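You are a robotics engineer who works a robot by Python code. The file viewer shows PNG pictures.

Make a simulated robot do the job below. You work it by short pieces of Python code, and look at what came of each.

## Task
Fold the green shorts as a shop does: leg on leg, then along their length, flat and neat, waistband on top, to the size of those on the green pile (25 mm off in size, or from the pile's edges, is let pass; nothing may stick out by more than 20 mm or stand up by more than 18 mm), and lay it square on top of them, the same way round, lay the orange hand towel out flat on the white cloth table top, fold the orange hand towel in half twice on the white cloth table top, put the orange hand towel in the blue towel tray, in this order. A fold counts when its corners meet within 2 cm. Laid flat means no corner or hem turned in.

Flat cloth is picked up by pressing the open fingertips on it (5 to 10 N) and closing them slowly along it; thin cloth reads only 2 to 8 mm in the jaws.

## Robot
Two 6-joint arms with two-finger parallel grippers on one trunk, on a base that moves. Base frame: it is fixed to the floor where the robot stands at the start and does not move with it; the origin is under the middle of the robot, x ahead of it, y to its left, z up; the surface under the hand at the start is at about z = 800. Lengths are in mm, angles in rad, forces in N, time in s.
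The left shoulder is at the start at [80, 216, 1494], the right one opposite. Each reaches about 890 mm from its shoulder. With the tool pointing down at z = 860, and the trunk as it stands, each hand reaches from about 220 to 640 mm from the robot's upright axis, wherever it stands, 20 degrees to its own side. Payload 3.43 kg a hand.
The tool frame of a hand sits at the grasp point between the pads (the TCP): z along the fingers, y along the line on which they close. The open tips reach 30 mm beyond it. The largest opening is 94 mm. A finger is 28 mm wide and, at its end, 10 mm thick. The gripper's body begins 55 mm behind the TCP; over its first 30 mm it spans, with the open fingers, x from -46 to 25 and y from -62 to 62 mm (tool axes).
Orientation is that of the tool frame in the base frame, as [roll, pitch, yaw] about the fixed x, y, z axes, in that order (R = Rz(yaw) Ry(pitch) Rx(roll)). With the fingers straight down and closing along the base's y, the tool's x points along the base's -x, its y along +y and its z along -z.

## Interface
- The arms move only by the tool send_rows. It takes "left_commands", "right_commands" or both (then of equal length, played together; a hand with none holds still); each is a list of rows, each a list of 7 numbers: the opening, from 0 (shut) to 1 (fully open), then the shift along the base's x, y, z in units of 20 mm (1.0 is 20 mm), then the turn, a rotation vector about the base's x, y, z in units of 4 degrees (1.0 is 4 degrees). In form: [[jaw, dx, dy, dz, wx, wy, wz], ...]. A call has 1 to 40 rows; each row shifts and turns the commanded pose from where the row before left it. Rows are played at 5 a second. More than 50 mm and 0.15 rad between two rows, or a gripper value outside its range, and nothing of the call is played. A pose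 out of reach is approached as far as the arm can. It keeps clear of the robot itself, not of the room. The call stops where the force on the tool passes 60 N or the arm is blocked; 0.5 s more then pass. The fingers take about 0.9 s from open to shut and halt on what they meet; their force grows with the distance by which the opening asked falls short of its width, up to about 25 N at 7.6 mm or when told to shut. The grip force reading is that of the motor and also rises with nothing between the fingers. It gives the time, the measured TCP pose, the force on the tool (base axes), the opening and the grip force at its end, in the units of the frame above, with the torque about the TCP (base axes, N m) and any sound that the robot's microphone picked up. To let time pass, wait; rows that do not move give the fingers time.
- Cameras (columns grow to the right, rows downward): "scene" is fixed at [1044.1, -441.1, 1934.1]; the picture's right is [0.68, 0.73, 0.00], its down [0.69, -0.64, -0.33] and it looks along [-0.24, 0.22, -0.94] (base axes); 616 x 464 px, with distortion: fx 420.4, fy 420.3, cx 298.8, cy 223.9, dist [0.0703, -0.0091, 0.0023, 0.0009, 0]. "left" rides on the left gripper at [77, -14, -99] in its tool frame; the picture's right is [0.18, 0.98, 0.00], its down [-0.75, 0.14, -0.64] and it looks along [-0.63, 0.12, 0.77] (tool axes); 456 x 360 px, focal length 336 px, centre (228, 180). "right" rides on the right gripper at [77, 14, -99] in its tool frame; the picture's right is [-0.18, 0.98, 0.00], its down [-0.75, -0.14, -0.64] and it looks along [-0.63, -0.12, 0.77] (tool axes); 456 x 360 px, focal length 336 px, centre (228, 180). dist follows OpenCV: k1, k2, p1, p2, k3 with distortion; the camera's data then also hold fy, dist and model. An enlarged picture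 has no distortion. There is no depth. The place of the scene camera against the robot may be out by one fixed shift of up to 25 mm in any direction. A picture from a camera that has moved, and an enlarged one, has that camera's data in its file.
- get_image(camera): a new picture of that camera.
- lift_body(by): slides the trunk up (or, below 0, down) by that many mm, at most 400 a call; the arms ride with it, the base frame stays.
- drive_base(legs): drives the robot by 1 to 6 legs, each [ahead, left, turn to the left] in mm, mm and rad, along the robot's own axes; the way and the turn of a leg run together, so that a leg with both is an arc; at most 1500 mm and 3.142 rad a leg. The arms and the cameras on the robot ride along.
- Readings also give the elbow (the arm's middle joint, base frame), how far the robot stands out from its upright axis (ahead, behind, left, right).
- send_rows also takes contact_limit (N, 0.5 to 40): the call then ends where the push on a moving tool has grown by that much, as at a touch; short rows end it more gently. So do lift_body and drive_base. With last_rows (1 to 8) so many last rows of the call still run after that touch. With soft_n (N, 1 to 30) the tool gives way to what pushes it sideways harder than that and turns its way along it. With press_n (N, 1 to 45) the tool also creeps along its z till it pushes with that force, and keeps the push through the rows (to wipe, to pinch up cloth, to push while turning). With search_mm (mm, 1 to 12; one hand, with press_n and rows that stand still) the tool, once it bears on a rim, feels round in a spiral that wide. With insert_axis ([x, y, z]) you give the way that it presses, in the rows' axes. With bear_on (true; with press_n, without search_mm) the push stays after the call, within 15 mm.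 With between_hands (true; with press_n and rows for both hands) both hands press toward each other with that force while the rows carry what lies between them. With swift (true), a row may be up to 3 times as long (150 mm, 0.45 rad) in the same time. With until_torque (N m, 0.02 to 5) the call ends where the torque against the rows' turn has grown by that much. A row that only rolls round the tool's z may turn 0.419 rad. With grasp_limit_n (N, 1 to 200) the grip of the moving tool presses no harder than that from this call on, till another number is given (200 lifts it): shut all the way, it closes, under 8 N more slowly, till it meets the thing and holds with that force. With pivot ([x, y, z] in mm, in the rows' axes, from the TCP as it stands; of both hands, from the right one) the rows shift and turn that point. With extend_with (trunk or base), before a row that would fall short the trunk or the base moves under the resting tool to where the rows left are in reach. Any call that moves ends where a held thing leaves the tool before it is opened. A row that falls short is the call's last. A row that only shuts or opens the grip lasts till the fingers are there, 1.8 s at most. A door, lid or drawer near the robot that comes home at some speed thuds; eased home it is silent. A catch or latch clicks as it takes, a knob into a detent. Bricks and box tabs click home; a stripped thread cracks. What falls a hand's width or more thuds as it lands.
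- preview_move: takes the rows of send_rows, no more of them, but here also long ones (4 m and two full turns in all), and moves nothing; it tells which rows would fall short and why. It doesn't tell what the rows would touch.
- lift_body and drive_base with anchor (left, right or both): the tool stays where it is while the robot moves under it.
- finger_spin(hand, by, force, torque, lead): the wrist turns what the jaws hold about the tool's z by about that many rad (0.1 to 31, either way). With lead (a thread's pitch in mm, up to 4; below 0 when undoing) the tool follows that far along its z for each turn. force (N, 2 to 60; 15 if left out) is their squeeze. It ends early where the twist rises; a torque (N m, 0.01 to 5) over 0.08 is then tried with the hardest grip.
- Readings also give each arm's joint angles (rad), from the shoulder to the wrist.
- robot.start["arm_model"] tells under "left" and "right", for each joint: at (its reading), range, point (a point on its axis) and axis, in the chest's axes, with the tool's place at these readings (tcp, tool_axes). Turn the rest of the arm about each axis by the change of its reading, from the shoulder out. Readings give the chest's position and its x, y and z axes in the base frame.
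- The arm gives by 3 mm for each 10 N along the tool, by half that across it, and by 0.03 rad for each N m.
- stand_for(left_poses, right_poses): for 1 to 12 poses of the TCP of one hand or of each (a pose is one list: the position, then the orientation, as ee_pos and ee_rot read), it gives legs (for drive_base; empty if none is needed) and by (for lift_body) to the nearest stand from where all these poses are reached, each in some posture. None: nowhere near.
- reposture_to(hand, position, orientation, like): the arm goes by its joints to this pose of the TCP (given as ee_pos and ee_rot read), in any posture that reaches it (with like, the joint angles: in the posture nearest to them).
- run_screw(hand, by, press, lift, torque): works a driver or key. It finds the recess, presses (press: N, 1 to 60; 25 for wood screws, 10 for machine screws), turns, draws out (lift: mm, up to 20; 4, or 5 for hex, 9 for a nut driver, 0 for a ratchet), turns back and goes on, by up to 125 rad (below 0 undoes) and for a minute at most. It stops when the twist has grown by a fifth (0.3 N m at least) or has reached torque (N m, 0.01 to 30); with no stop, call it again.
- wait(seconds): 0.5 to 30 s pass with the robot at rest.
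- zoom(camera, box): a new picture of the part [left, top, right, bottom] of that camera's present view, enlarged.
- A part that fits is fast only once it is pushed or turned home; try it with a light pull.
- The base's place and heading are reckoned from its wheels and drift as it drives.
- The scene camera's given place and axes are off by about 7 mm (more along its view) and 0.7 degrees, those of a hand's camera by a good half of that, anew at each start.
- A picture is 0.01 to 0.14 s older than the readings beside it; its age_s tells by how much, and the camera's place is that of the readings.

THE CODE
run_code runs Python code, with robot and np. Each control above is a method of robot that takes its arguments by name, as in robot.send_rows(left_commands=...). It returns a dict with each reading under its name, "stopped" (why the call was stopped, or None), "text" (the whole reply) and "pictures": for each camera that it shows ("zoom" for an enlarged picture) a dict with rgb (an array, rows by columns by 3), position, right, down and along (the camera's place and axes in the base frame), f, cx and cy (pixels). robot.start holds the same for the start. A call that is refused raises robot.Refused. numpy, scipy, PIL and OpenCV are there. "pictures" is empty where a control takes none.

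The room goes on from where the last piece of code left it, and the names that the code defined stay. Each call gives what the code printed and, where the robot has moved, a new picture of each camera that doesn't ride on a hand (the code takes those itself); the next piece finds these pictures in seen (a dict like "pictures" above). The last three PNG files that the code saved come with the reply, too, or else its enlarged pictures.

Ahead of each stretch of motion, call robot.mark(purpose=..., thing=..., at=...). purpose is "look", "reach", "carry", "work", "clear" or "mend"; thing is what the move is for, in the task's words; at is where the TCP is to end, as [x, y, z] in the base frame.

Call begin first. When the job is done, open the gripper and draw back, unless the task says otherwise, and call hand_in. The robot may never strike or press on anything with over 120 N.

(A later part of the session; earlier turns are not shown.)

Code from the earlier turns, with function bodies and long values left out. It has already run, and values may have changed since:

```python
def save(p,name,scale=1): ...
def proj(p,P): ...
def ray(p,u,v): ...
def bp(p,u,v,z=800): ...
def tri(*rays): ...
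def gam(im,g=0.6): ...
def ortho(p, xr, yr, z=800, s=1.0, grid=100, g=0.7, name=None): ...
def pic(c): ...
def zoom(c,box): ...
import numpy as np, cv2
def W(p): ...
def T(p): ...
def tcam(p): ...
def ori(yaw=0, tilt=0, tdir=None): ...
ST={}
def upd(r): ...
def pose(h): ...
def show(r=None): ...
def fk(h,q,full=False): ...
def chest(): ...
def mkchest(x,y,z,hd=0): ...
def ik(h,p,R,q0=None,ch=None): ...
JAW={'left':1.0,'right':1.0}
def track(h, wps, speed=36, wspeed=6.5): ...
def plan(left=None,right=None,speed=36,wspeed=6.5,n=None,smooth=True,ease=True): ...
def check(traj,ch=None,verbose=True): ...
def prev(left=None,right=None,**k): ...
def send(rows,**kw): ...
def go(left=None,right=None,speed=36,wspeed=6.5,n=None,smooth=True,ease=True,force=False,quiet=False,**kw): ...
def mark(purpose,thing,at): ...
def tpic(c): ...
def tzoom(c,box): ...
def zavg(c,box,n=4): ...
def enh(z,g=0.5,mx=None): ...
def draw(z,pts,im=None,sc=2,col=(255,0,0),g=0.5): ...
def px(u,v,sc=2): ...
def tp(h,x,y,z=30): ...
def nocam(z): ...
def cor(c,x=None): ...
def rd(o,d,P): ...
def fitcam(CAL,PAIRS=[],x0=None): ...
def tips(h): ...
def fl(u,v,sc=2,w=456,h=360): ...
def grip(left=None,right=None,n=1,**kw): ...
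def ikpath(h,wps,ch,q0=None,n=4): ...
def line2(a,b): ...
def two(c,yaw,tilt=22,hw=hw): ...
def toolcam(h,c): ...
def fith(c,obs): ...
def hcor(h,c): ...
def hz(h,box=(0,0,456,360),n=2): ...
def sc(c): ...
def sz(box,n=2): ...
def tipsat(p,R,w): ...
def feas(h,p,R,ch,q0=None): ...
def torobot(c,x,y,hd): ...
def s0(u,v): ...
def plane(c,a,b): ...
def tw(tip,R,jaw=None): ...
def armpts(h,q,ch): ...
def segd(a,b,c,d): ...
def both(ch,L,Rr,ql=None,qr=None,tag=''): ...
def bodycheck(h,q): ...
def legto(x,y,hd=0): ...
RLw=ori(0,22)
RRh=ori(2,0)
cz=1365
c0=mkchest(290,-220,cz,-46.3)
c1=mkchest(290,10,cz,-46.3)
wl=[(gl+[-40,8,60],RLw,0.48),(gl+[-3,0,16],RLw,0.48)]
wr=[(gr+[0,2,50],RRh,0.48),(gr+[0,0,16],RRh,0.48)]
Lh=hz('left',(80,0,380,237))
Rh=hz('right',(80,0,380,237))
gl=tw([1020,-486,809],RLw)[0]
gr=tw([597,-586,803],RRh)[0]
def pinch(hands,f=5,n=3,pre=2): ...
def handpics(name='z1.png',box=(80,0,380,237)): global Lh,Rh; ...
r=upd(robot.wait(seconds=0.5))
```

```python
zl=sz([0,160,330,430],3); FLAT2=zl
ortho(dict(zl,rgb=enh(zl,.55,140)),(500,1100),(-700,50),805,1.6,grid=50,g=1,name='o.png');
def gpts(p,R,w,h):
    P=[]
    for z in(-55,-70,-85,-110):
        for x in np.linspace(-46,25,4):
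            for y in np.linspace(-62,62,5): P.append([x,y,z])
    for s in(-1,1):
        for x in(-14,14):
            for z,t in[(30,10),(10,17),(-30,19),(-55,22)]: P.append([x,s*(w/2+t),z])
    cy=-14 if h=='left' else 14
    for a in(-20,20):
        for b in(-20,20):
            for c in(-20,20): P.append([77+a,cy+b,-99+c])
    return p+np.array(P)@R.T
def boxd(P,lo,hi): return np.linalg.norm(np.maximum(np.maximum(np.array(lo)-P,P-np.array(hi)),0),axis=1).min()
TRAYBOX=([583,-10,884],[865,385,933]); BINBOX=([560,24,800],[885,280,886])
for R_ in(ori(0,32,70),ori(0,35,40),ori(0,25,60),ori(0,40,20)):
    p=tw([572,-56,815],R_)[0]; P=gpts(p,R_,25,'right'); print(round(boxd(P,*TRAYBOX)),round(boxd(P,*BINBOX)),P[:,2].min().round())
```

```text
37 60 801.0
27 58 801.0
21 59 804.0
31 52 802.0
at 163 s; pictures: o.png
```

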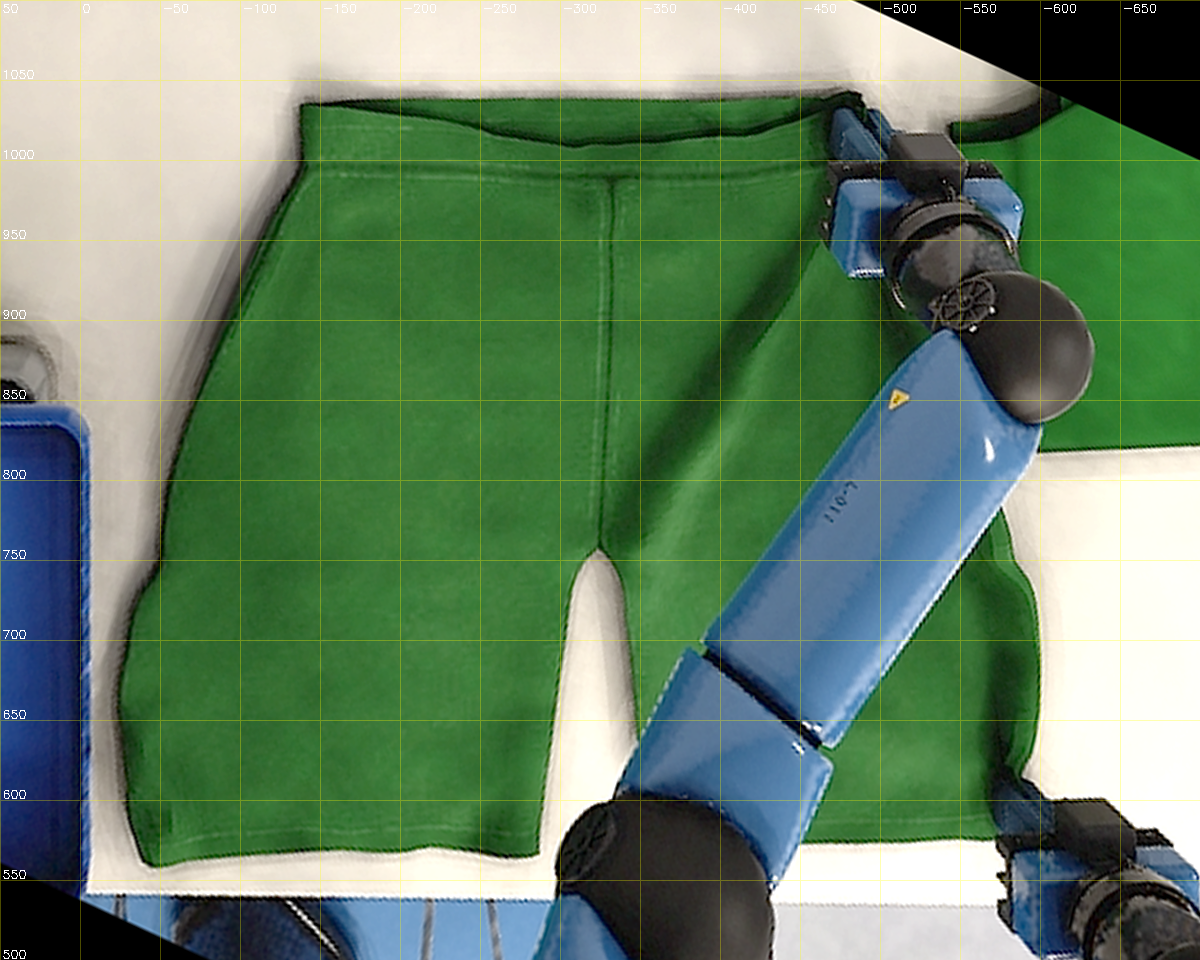

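```python
mark('work','green shorts',[1000,-180,840])
wl=[tw([1021,-481,835],ori(0,23)),tw([1018,-462,872],ori(0,25,-5)),tw([1015,-440,895],ori(0,27,-12))]
wr=[tw([599,-572,870],ori(1,10,-5)),tw([601,-510,975],ori(0,26,-8)),tw([603,-425,1030],ori(0,38,-10))]
prev(wl,wr,speed=26)
go(wl,wr,speed=26,grasp_limit_n=200)
zl=sz([0,160,330,430],2); save(enh(zl,.55,140),'z2.png',2)
```

```text
left n 13 maxerr 0.0 at 13 qend [ 0.19  0.43  0.    1.41 -0.18 -1.4   0.61] maxdq 0.06
right n 13 maxerr 0.0 at 12 qend [-0.9  -0.02  0.    2.42 -0.17 -1.75  0.01] maxdq 0.11
13 rows; every row is in reach
left [1003.  -437.1  919.6] z [ 0.44 -0.1  -0.89] yaw -1.6 w 5.7 gf 2.1 F [-1.4 -0.8  0.4] q [0.194, 0.435, 0.0, 1.4, -0.182, -1.401, 0.604]
right [ 584.3 -421.4 1051.3] z [ 0.6  -0.1  -0.79] yaw -1.9 w 2.8 gf 24.8 F [ 0.8 -0.6 -1.3] q [-0.906, -0.021, 0.0, 2.416, -0.166, -1.756, 0.01]
base [ 290. -220.] -46.3 chest z 1368.4 t 165.8
at 166 s; pictures: scene, z2.png
```

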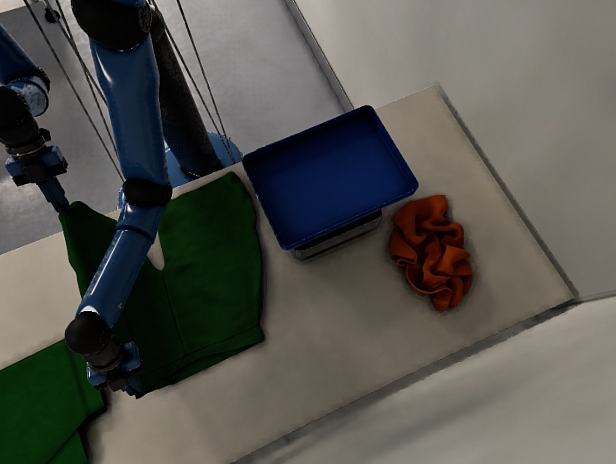

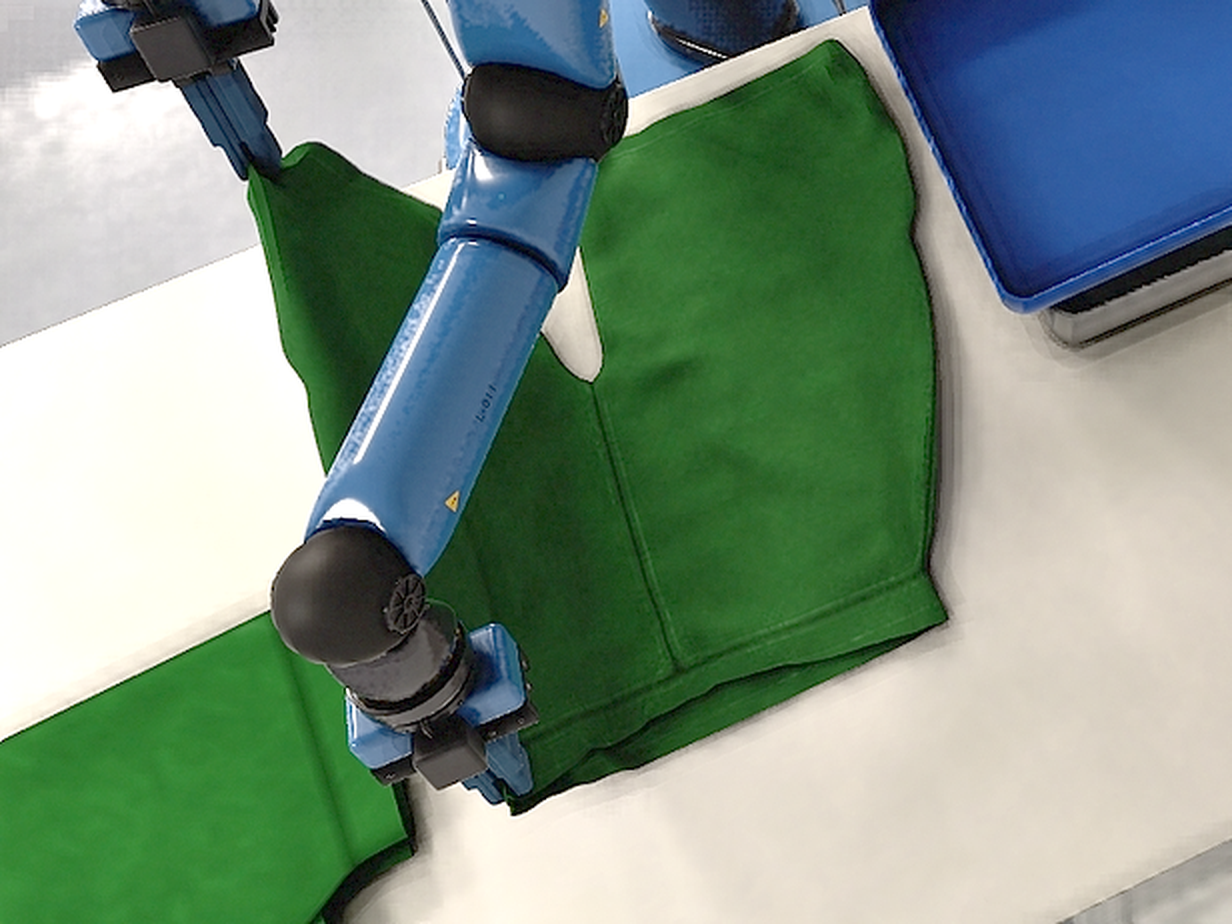

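```python
r=upd(robot.drive_base(legs=[legto(290,-18,-46.3)])); show(r)
zl=sz([0,130,360,430],2); save(draw(zl,tips('left')+tips('right'),g=.55),'z2.png')
handpics()
```

```text
left [ 998.4 -239.7  917.8] z [ 0.44 -0.1  -0.89] yaw -1.8 w 4.5 gf 24.9 F [-0.8  0.4  0.6] q [0.194, 0.433, 0.0, 1.401, -0.18, -1.4, 0.606]
right [ 580.2 -221.1 1050.3] z [ 0.6  -0.11 -0.79] yaw -2.3 w 2.8 gf 24.9 F [ 1.5 -1.5 -2. ] q [-0.908, -0.024, 0.0, 2.417, -0.169, -1.747, 0.01]
base [289. -13.] -46.8 chest z 1367.9 t 168.6
at 169 s; pictures: scene, z2.png, z1.png
```

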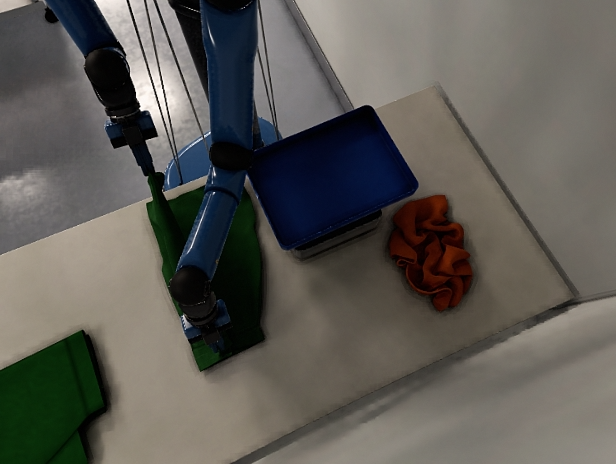

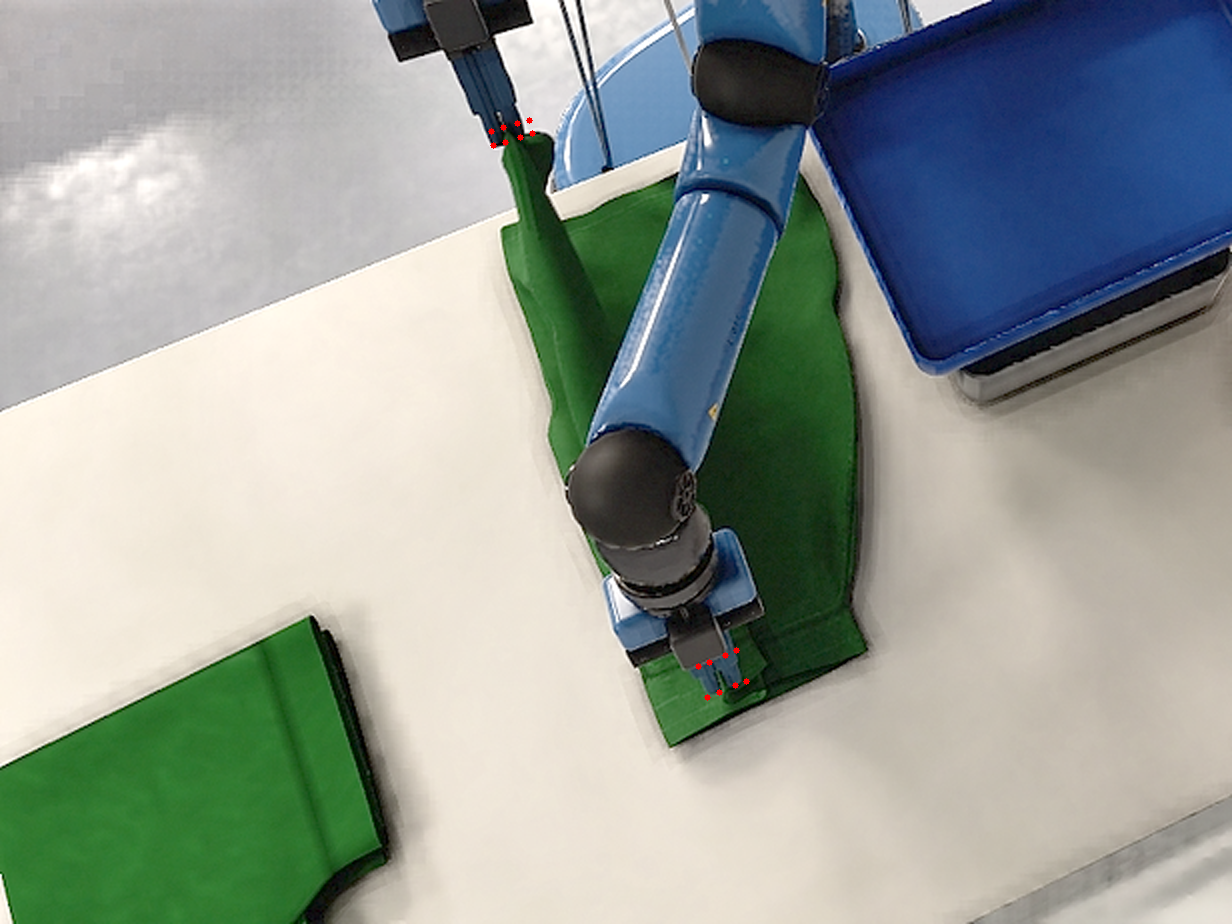

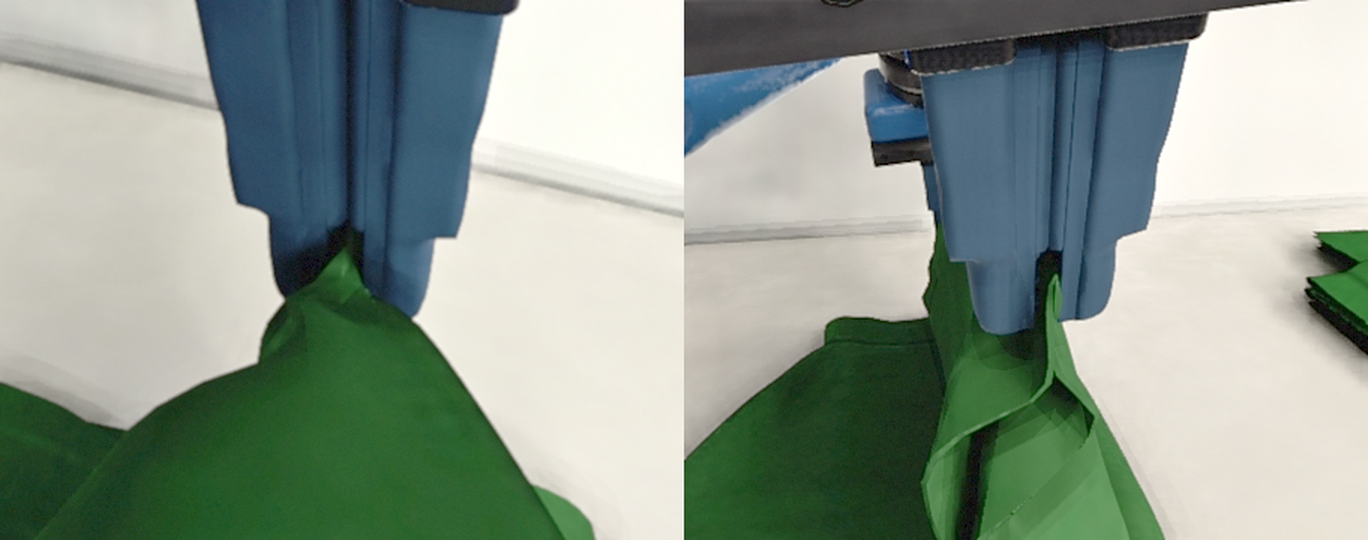

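```python
print([bp(zl,*px(*uv),805).round(0) for uv in[(867,652),(672,745),(502,228),(550,435)]])
wl=[tw([1012,-215,875],ori(-2,28,-22)),tw([1013,-194,848],ori(-2,30,-35)),tw([1015,-183,821],ori(-2,32,-45))]
wr=[tw([595,-140,985],ori(-2,34,10)),tw([587,-80,895],ori(-2,30,40)),tw([582,-57,820],ori(-2,28,55))]
for w in wr: P=gpts(w[0],w[1],25,'right'); print(round(boxd(P,*TRAYBOX)),end=' ')
prev(wl,wr,speed=24)
go(wl,wr,speed=24)
zl=sz([110,130,360,390],2); save(enh(zl,.55,140),'z2.png',2)
handpics()
```

```text
[array([1035., -142.,  805.]), array([1036., -312.,  805.]), array([ 552., -296.,  805.]), array([ 754., -319.,  805.])]
117 48 25 left n 13 maxerr 0.0 at 1 qend [ 0.44  0.29  0.    1.37  0.24 -1.14  0.3 ] maxdq 0.04
right n 13 maxerr 0.0 at 0 qend [-1.04 -0.04  0.    1.8   0.32 -1.39  0.26] maxdq 0.08
13 rows; every row is in reach
left [1003.3 -170.7  848.2] z [ 0.37 -0.38 -0.85] yaw -6.5 w 4.1 gf 24.6 F [-1.6  1.4  1.2] q [0.44, 0.29, 0.0, 1.367, 0.234, -1.145, 0.302]
right [573.2 -64.8 847.4] z [ 0.28  0.38 -0.88] yaw 1.3 w 2.8 gf 25.0 F [ 2.3 -0.4  0.7] q [-1.049, -0.044, 0.0, 1.805, 0.314, -1.389, 0.271]
base [289. -12.] -46.8 chest z 1368.4 t 172.0
at 172 s; pictures: scene, z2.png, z1.png
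```

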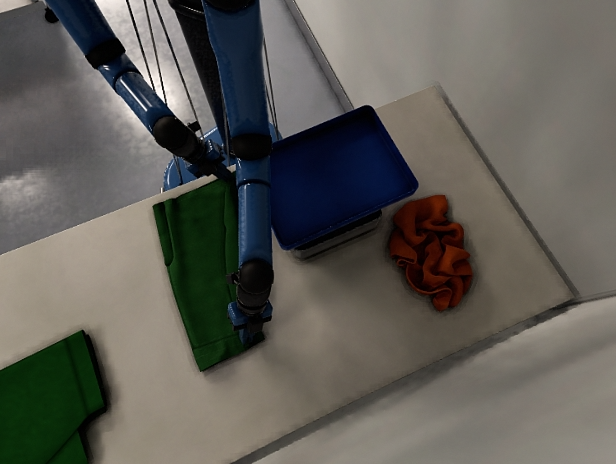

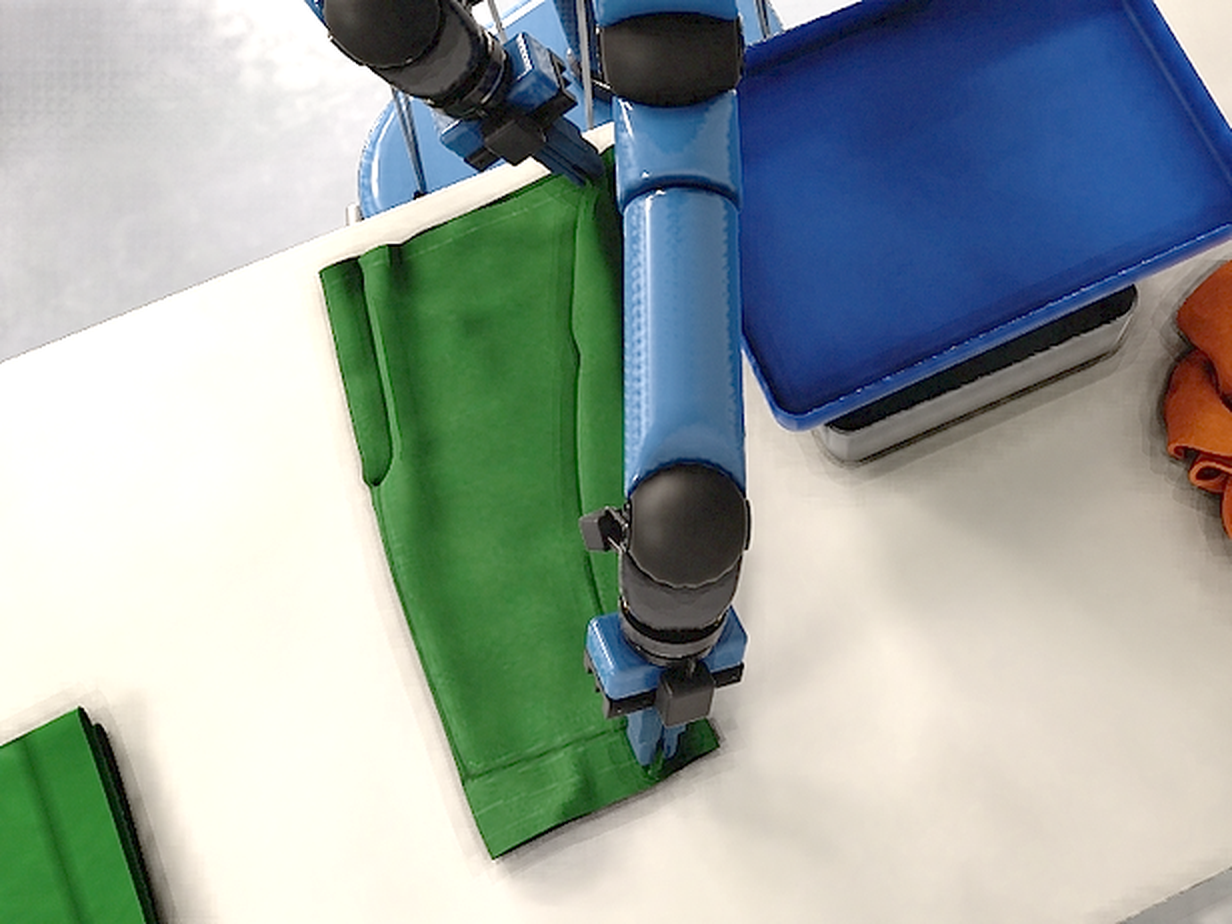

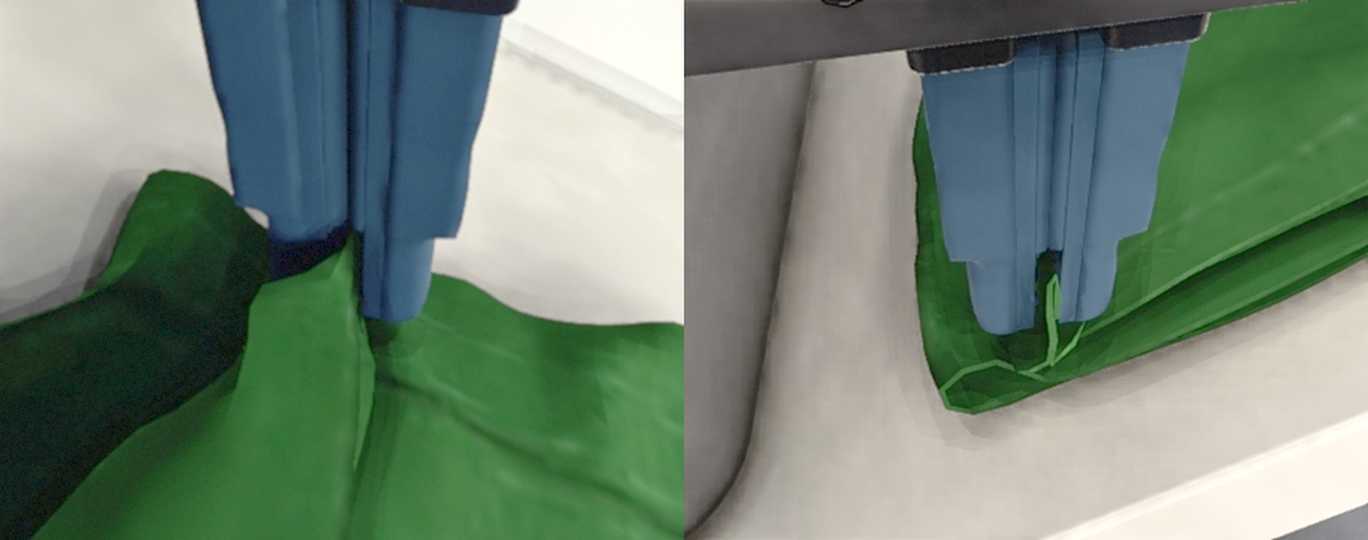

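```python
a=sz([180,305,280,380],3); save(enh(a,.6,70),'z1.png',2); Sw=a
b=sz([135,185,245,285],3); save(enh(b,.6,70),'z2.png',2); Si=b
Lh=hz('left',(0,0,456,360),3); save(enh(Lh,0.5,130)[::-1,::-1],'z3.png',2)
```

```text
at 172 s; pictures: z1.png, z2.png, z3.png
```

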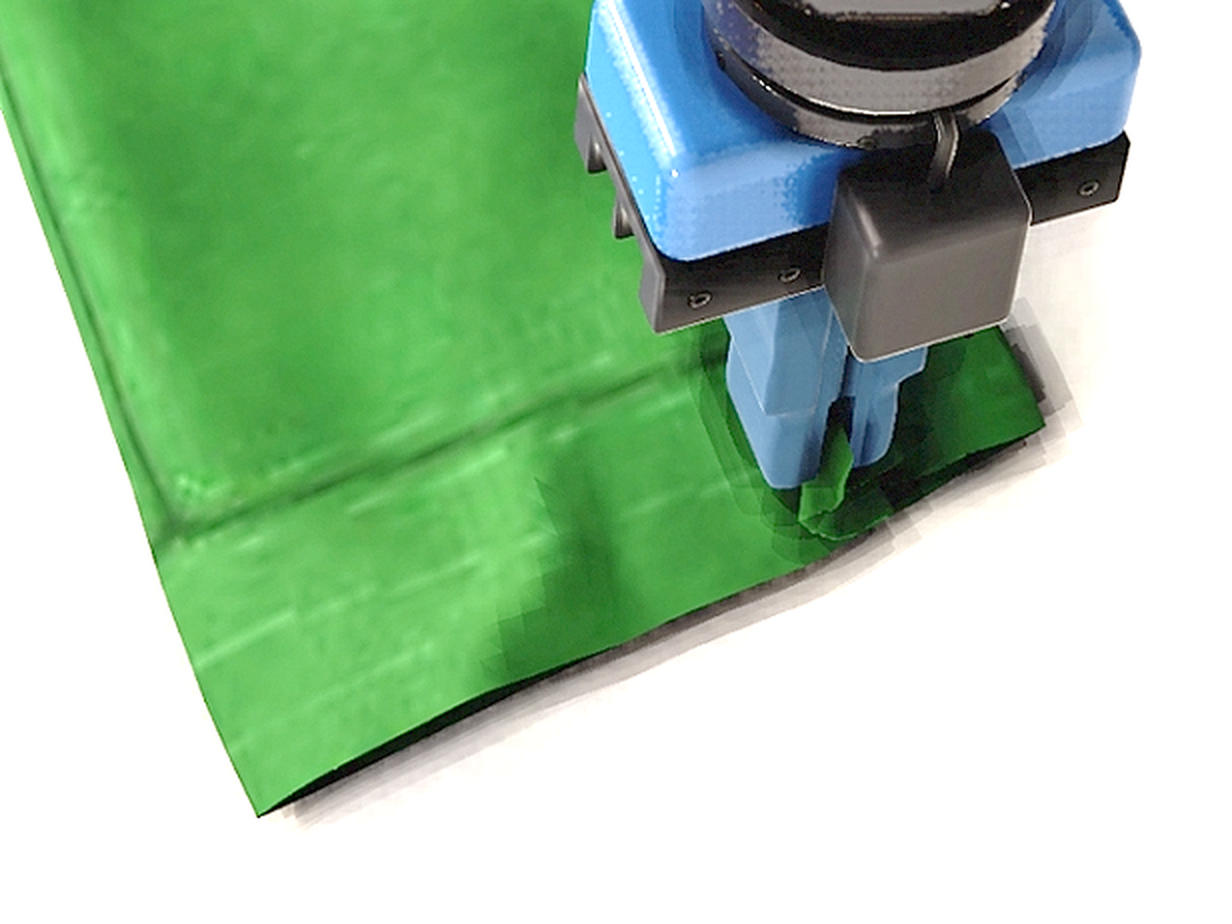

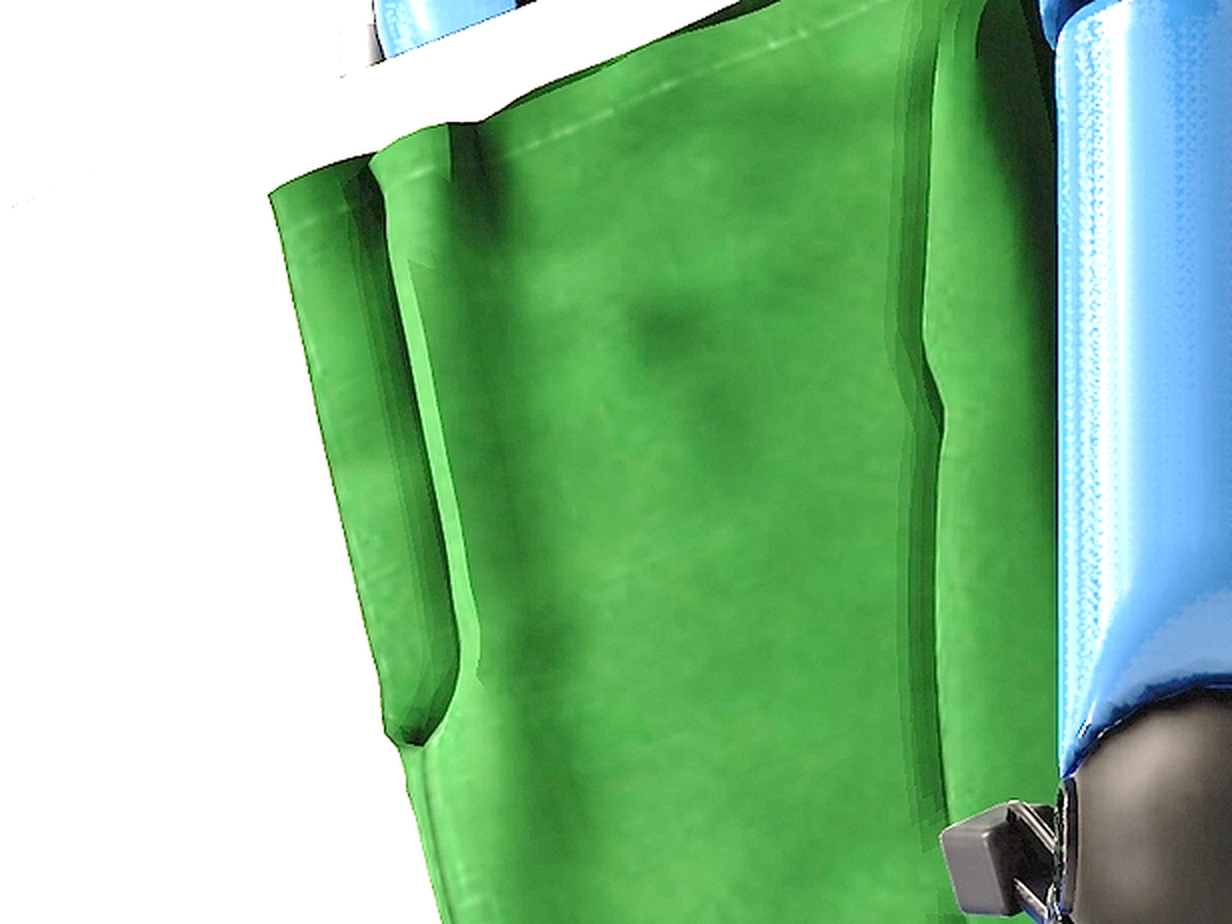

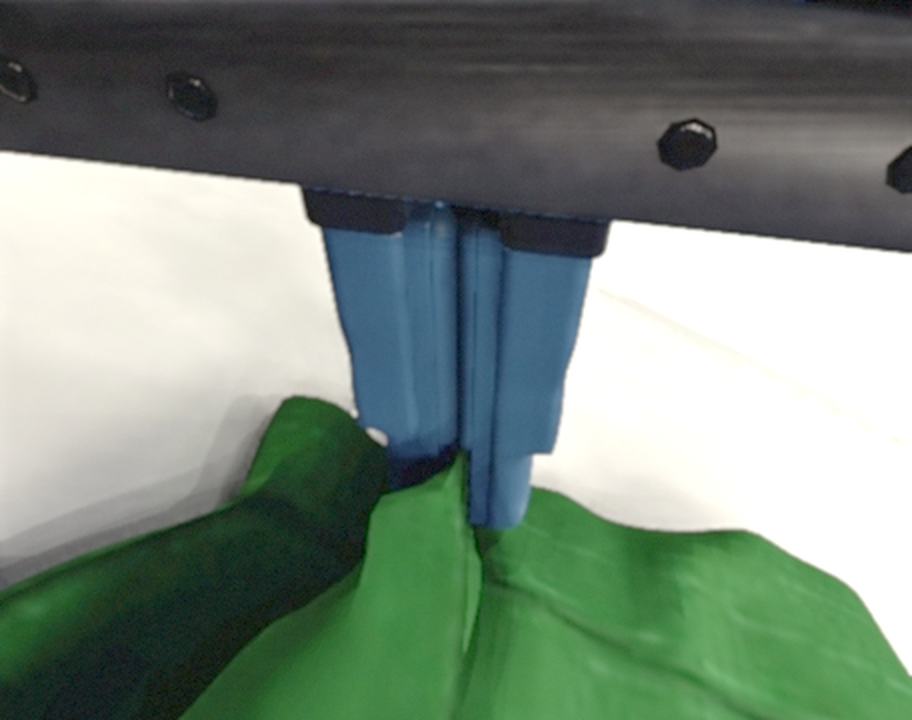

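```python
mark('clear','green shorts',[800,-90,1000])
pl,Rl=pose('left'); pr,Rr=pose('right')
go([(pl+[0,9,-2],None,0),(pl+[0,12,0],None,0.3),(pl+[0,12,0],None,0.3)],[(pr+[0,1,-1],None,0),(pr+[0,2,0],None,0.25),(pr+[0,2,0],None,0.25)],n=4,ease=False,quiet=True)
wl=[(pl+[-15,25,50],None,0.35),([900,60,1010],ori(-45,25),0.5)]
wr=[(pr+[-12,-12,45],None,0.3),([560,-190,950],ori(0,20),0.45)]
prev(wl,wr,speed=30); go(wl,wr,speed=30)
zl=sz([100,150,360,390],3); save(enh(zl,.55,120),'z2.png',2)
ortho(dict(zl,rgb=enh(zl,.55,120)),(500,1100),(-400,50),808,1.8,grid=50,g=1,name='o.png');
handpics(box=(0,0,456,360))
```

```text
left n 12 maxerr 0.0 at 8 qend [ 0.95  0.12  0.    2.18  0.38 -1.99 -0.71] maxdq 0.12
right n 12 maxerr 0.0 at 2 qend [-0.91 -0.05  0.    2.19 -0.03 -1.79  0.09] maxdq 0.07
12 rows; every row is in reach
left [ 899.6   64.6 1009.8] z [ 0.3 -0.3 -0.9] yaw -45.1 w 49.9 gf 0.1 F [-0.5 -0.1  0.1] q [0.965, 0.113, 0.0, 2.18, 0.384, -1.99, -0.724]
right [ 559.2 -190.2  949.1] z [ 0.34 -0.   -0.94] yaw 0.0 w 42.1 gf 0.1 F [ 0.  -0.3 -0.3] q [-0.916, -0.058, 0.0, 2.189, -0.037, -1.784, 0.087]
base [289. -12.] -46.8 chest z 1368.3 t 176.8
at 177 s; pictures: scene, z2.png, o.png, z1.png
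```

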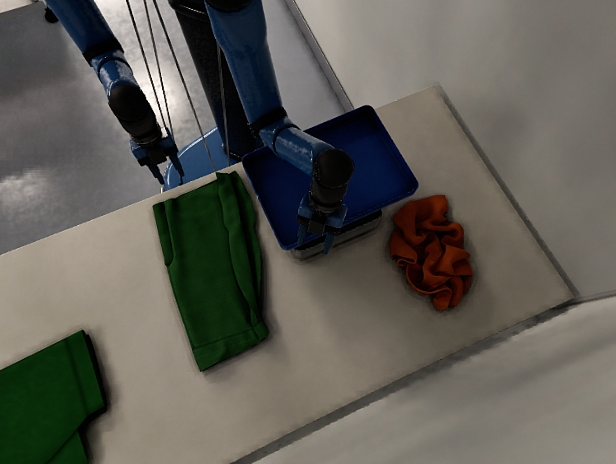

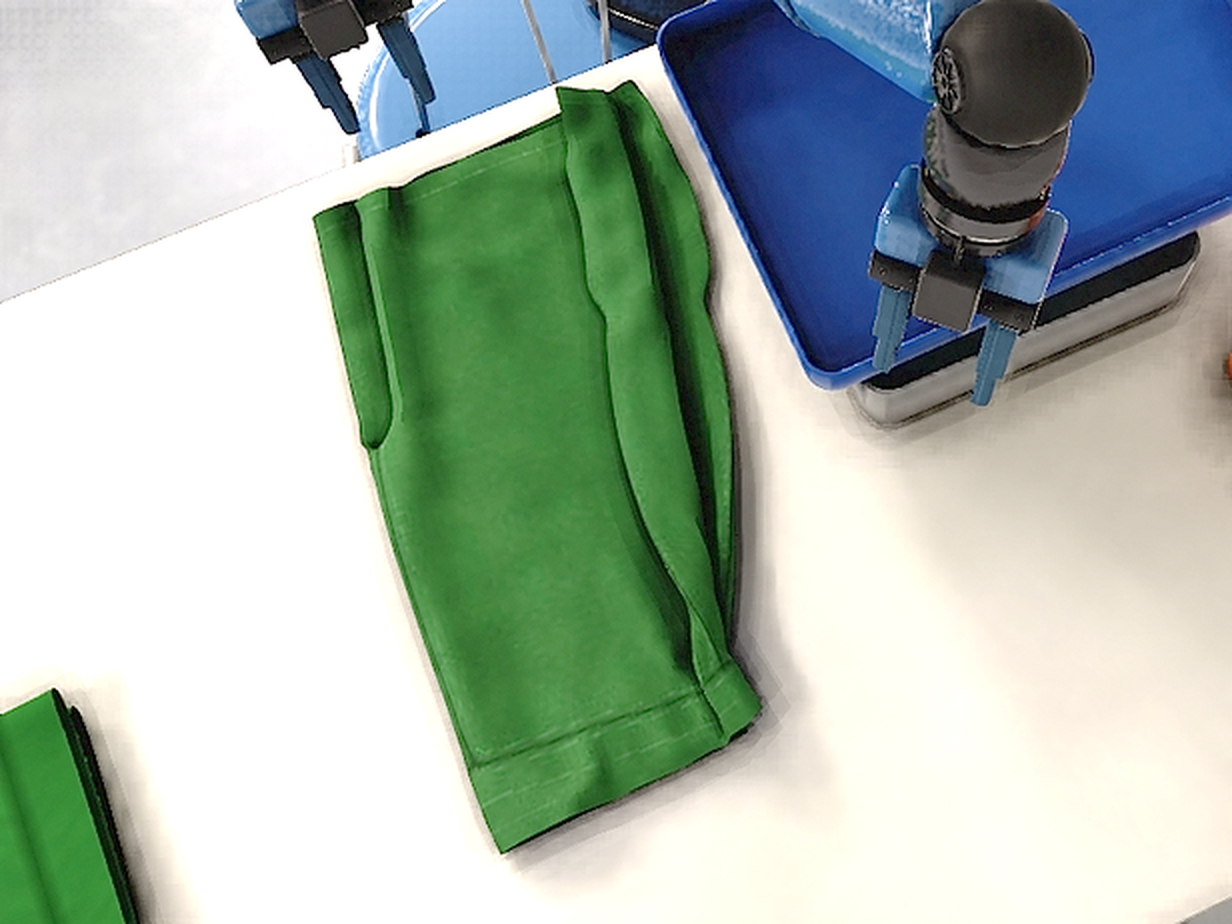

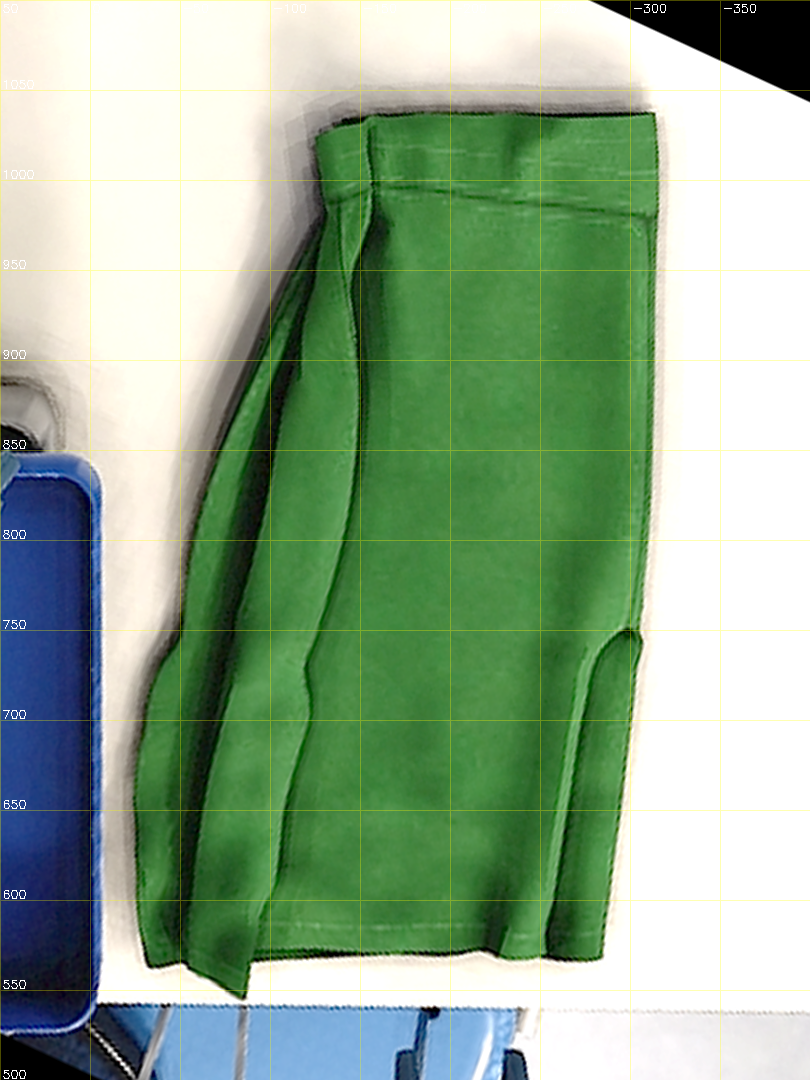

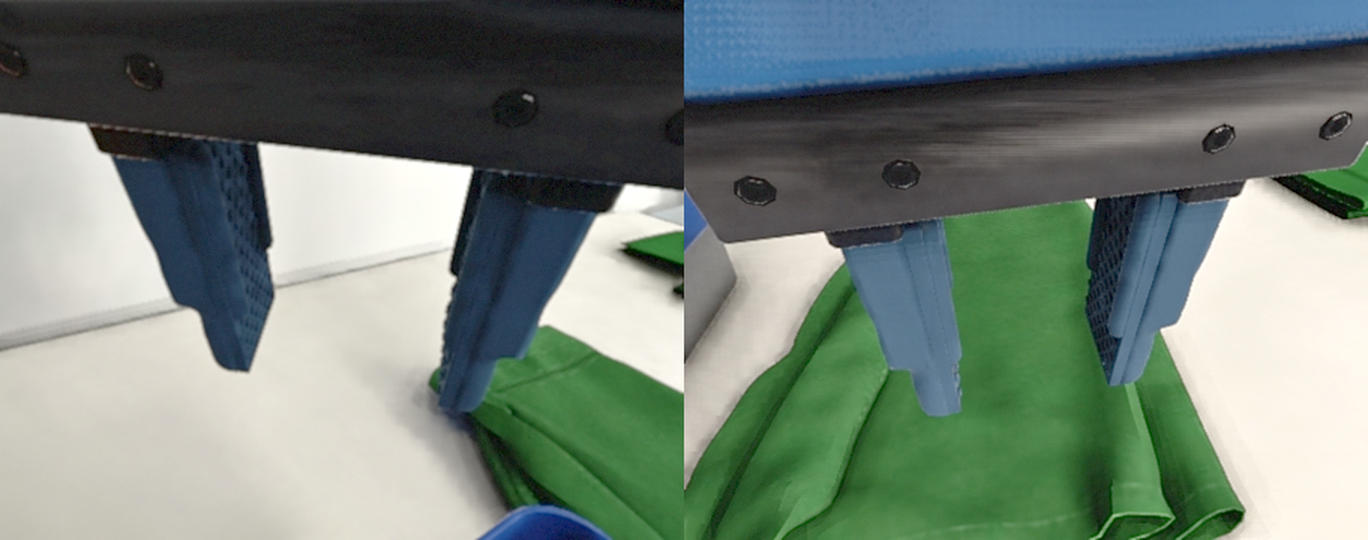

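```python
RF=ori(-13,10,77); zF=RF[:,2]; tipF=np.array([786,-122,816.]); gF=tipF-30*zF
mark('mend','green shorts',gF)
wl=[([830,-60,975],ori(-25,12,-20),0.45),(gF+[-3,0,40],RF,0.45),(gF+[0,0,8],RF,0.45)]
prev(wl,speed=30); go(wl,speed=30)
Lh=hz('left',(80,0,380,237)); save(draw(Lh,tipsat(gF,RF,42))[::-1,::-1],'z1.png'); print(ST['left_elbow'])
```

```text
left n 12 maxerr 3.0 at 6 qend [ 0.11  0.03  0.    1.81 -0.16 -1.91  0.43] maxdq 0.14
12 rows; left hand would fall short: row 6 (row 6: joint 5 at its end (1 is at the shoulder); short by 18.0 mm and 0.052 rad; another posture of the arm reaches the last pose; with extend_with the robot looks for a place from which the rows are in reach)
left [830.5 -54.3 971.9] z [ 0.21 -0.08 -0.97] yaw -25.5 w 47.1 gf 0.1 F [ 0.3 -1.3 -0.4] q [0.44, -0.003, 0.0, 2.236, -0.007, -2.005, -0.073]
right [ 559.1 -190.1  949.1] z [ 0.34 -0.   -0.94] yaw 0.0 w 42.1 gf 0.1 F [-1.  -0.2  0.4] q [-0.916, -0.058, 0.0, 2.189, -0.035, -1.784, 0.087]
base [289. -12.] -46.8 chest z 1368.4 t 178.4
[526.3, -112.5, 1003.2]
at 178 s; pictures: scene, z1.png
```

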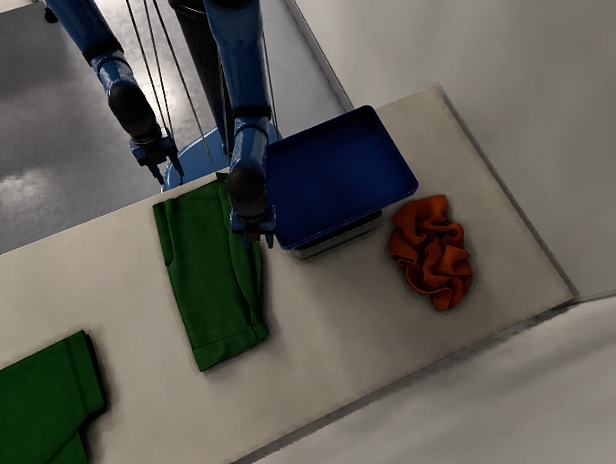

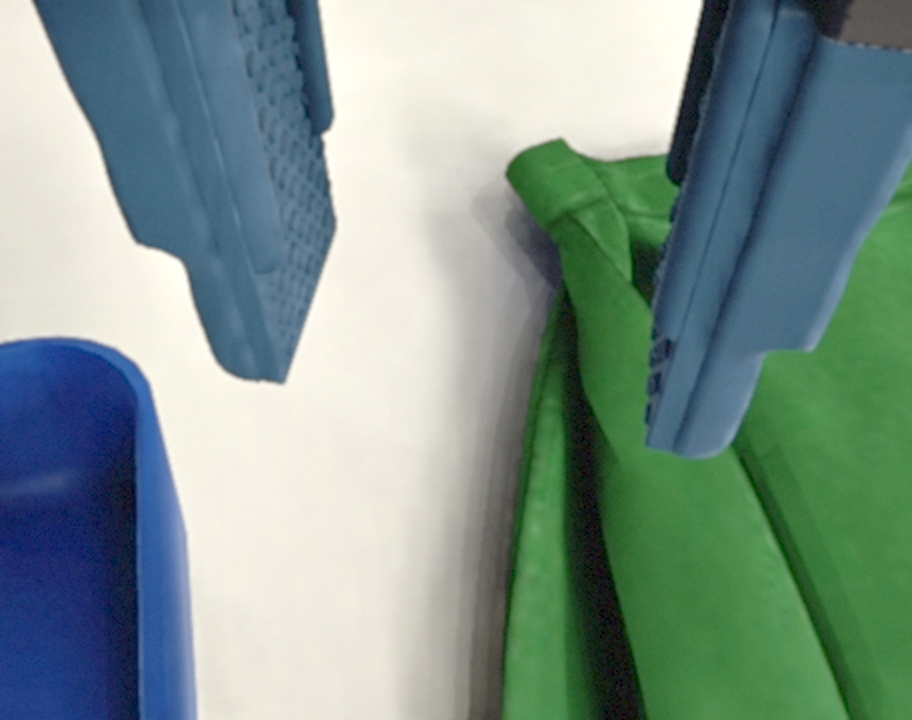

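```python
def go(left=None,right=None,speed=36,wspeed=6.5,n=None,smooth=True,ease=True,force=False,quiet=False,**kw):
    rows,traj=plan(left,right,speed,wspeed,n,smooth,ease)
    if not force:
        t=robot.preview_move(**{a:b[:40] for a,b in rows.items()})['text']
        if 'every row is in reach' not in t:
            check(traj); raise RuntimeError('nothing moved: '+t[:700])
    r=send(rows,**kw)
    if 'short' in r['text']: print([l for l in r['text'].split('\n') if 'short' in l])
    if not quiet or r.get('stopped'): show(r)
    return r
wl=[([815,-100,915],ori(-18,11,5),0.45),(gF+[0,0,25],ori(-14,9,65),0.45),(gF+[0,0,6],RF,0.45)]
go(wl,speed=24)
Lh=hz('left',(80,0,380,237)); save(draw(Lh,tipsat(gF,RF,42))[::-1,::-1],'z1.png')
```

```text
left [ 786.  -127.7  851.4] z [ 0.04  0.17 -0.99] yaw -13.0 w 42.2 gf 0.0 F [ 0.4 -0.3  0.3] q [0.11, 0.033, 0.0, 1.799, -0.159, -1.909, 0.433]
right [ 559.2 -190.2  949.1] z [ 0.34 -0.   -0.94] yaw 0.0 w 42.1 gf 0.0 F [ 0.6  0.  -0.6] q [-0.916, -0.058, 0.0, 2.189, -0.035, -1.784, 0.087]
base [289. -12.] -46.8 chest z 1368.4 t 180.5
at 180 s; pictures: scene, z1.png
```

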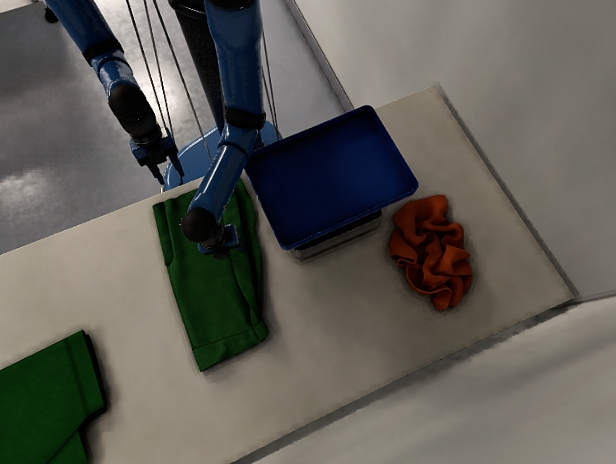

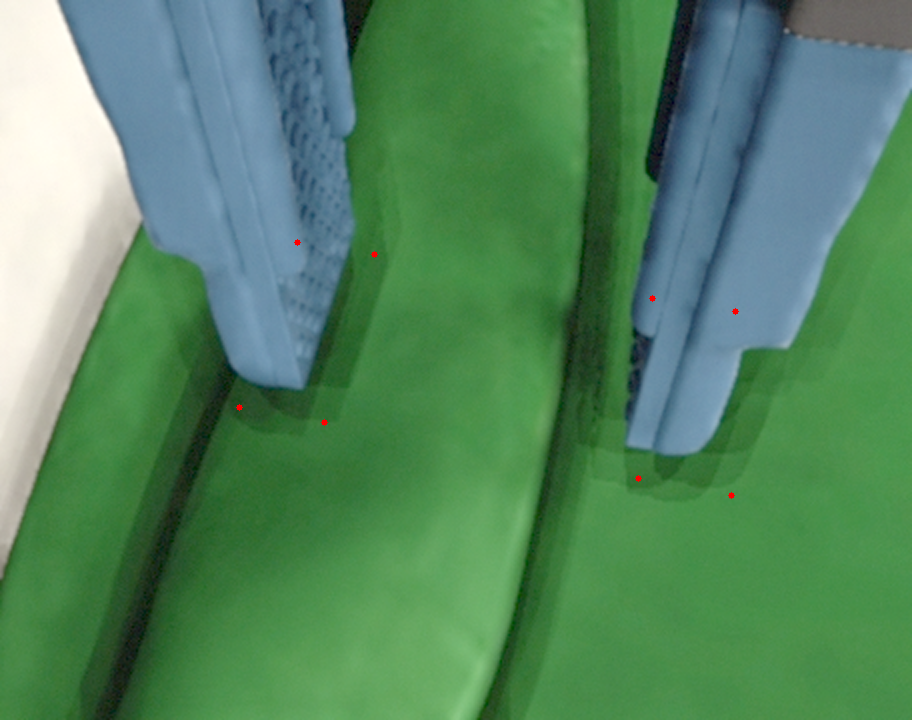

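```python
go([([786,-127,841],RF,0.45)],speed=5,ease=False)
grip(left=0,n=2)
Lh=hz('left',(80,0,380,237)); save(enh(Lh,.55)[::-1,::-1],'z1.png',2)
```

```text
left [ 787.1 -126.8  842.7] z [ 0.04  0.16 -0.99] yaw -13.0 w 42.2 gf 0.1 F [ 1.  -0.1  0.2] q [0.115, 0.03, 0.0, 1.772, -0.157, -1.878, 0.433]
right [ 559.1 -190.2  949.1] z [ 0.34 -0.   -0.94] yaw 0.0 w 42.1 gf 0.0 F [-0.7 -0.4  0.3] q [-0.916, -0.058, 0.0, 2.189, -0.035, -1.784, 0.087]
base [289. -12.] -46.8 chest z 1368.4 t 181.3
left [ 787.7 -127.7  842.5] z [ 0.04  0.17 -0.98] yaw -13.0 w 2.9 gf 7.0 F [-0.3 -0.5  2.2] q [0.112, 0.03, 0.0, 1.772, -0.162, -1.88, 0.433]
right [ 559.  -190.1  949.1] z [ 0.34 -0.   -0.94] yaw 0.0 w 42.1 gf 0.1 F [ 0.3 -0.2 -0.3] q [-0.916, -0.058, 0.0, 2.189, -0.035, -1.784, 0.087]
base [289. -12.] -46.8 chest z 1368.3 t 187.5
at 188 s; pictures: scene, z1.png
```

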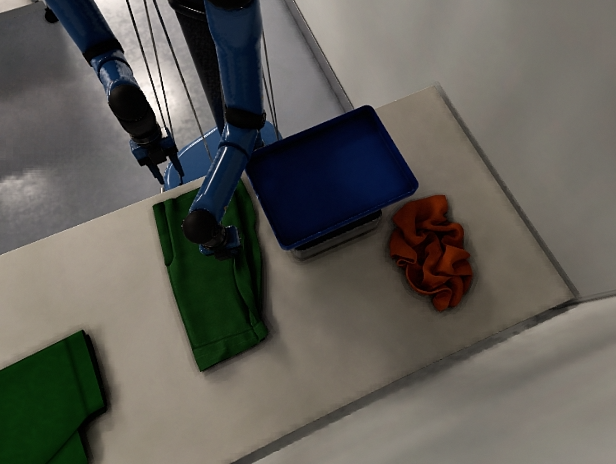

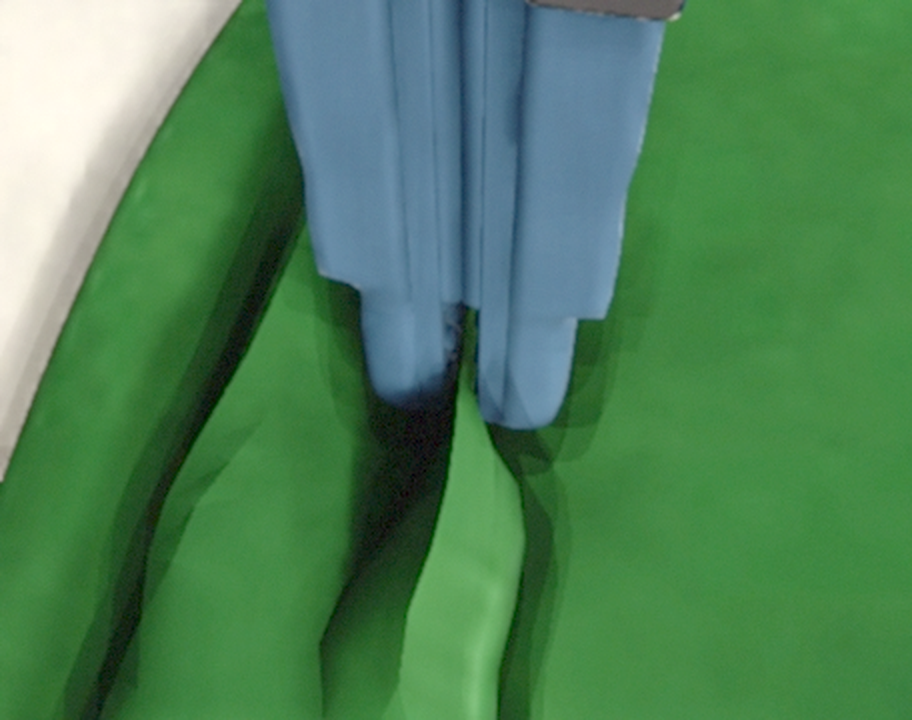

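```python
wl=[tw([788,-113,843],ori(-13,16,50)),tw([791,-88,856],ori(-13,25,45)),tw([795,-64,842],ori(-12,32,45)),tw([797,-55,826],ori(-12,35,45))]
for w in wl: P=gpts(w[0],w[1],25,'left'); print(round(boxd(P,*TRAYBOX)),end=' ')
mark('mend','green shorts',wl[-1][0])
go(wl,speed=16)
zl=sz([100,150,360,390],2); save(enh(zl,.55,120),'z2.png',2)
handpics(box=(0,0,456,360))
```

```text
56 43 24 19 left [784.9 -68.1 850.1] z [ 0.4   0.4  -0.82] yaw -7.2 w 3.1 gf 7.6 F [ 0.1 -0.1 -0.5] q [-0.024, -0.147, 0.0, 1.874, -0.614, -1.728, 0.525]
right [ 559.  -190.2  949.1] z [ 0.34 -0.   -0.94] yaw 0.0 w 42.1 gf 0.0 F [ 0.2  0.2 -0.1] q [-0.916, -0.058, 0.0, 2.189, -0.035, -1.784, 0.087]
base [289. -12.] -46.8 chest z 1368.4 t 189.6
at 190 s; pictures: scene, z2.png, z1.png
```

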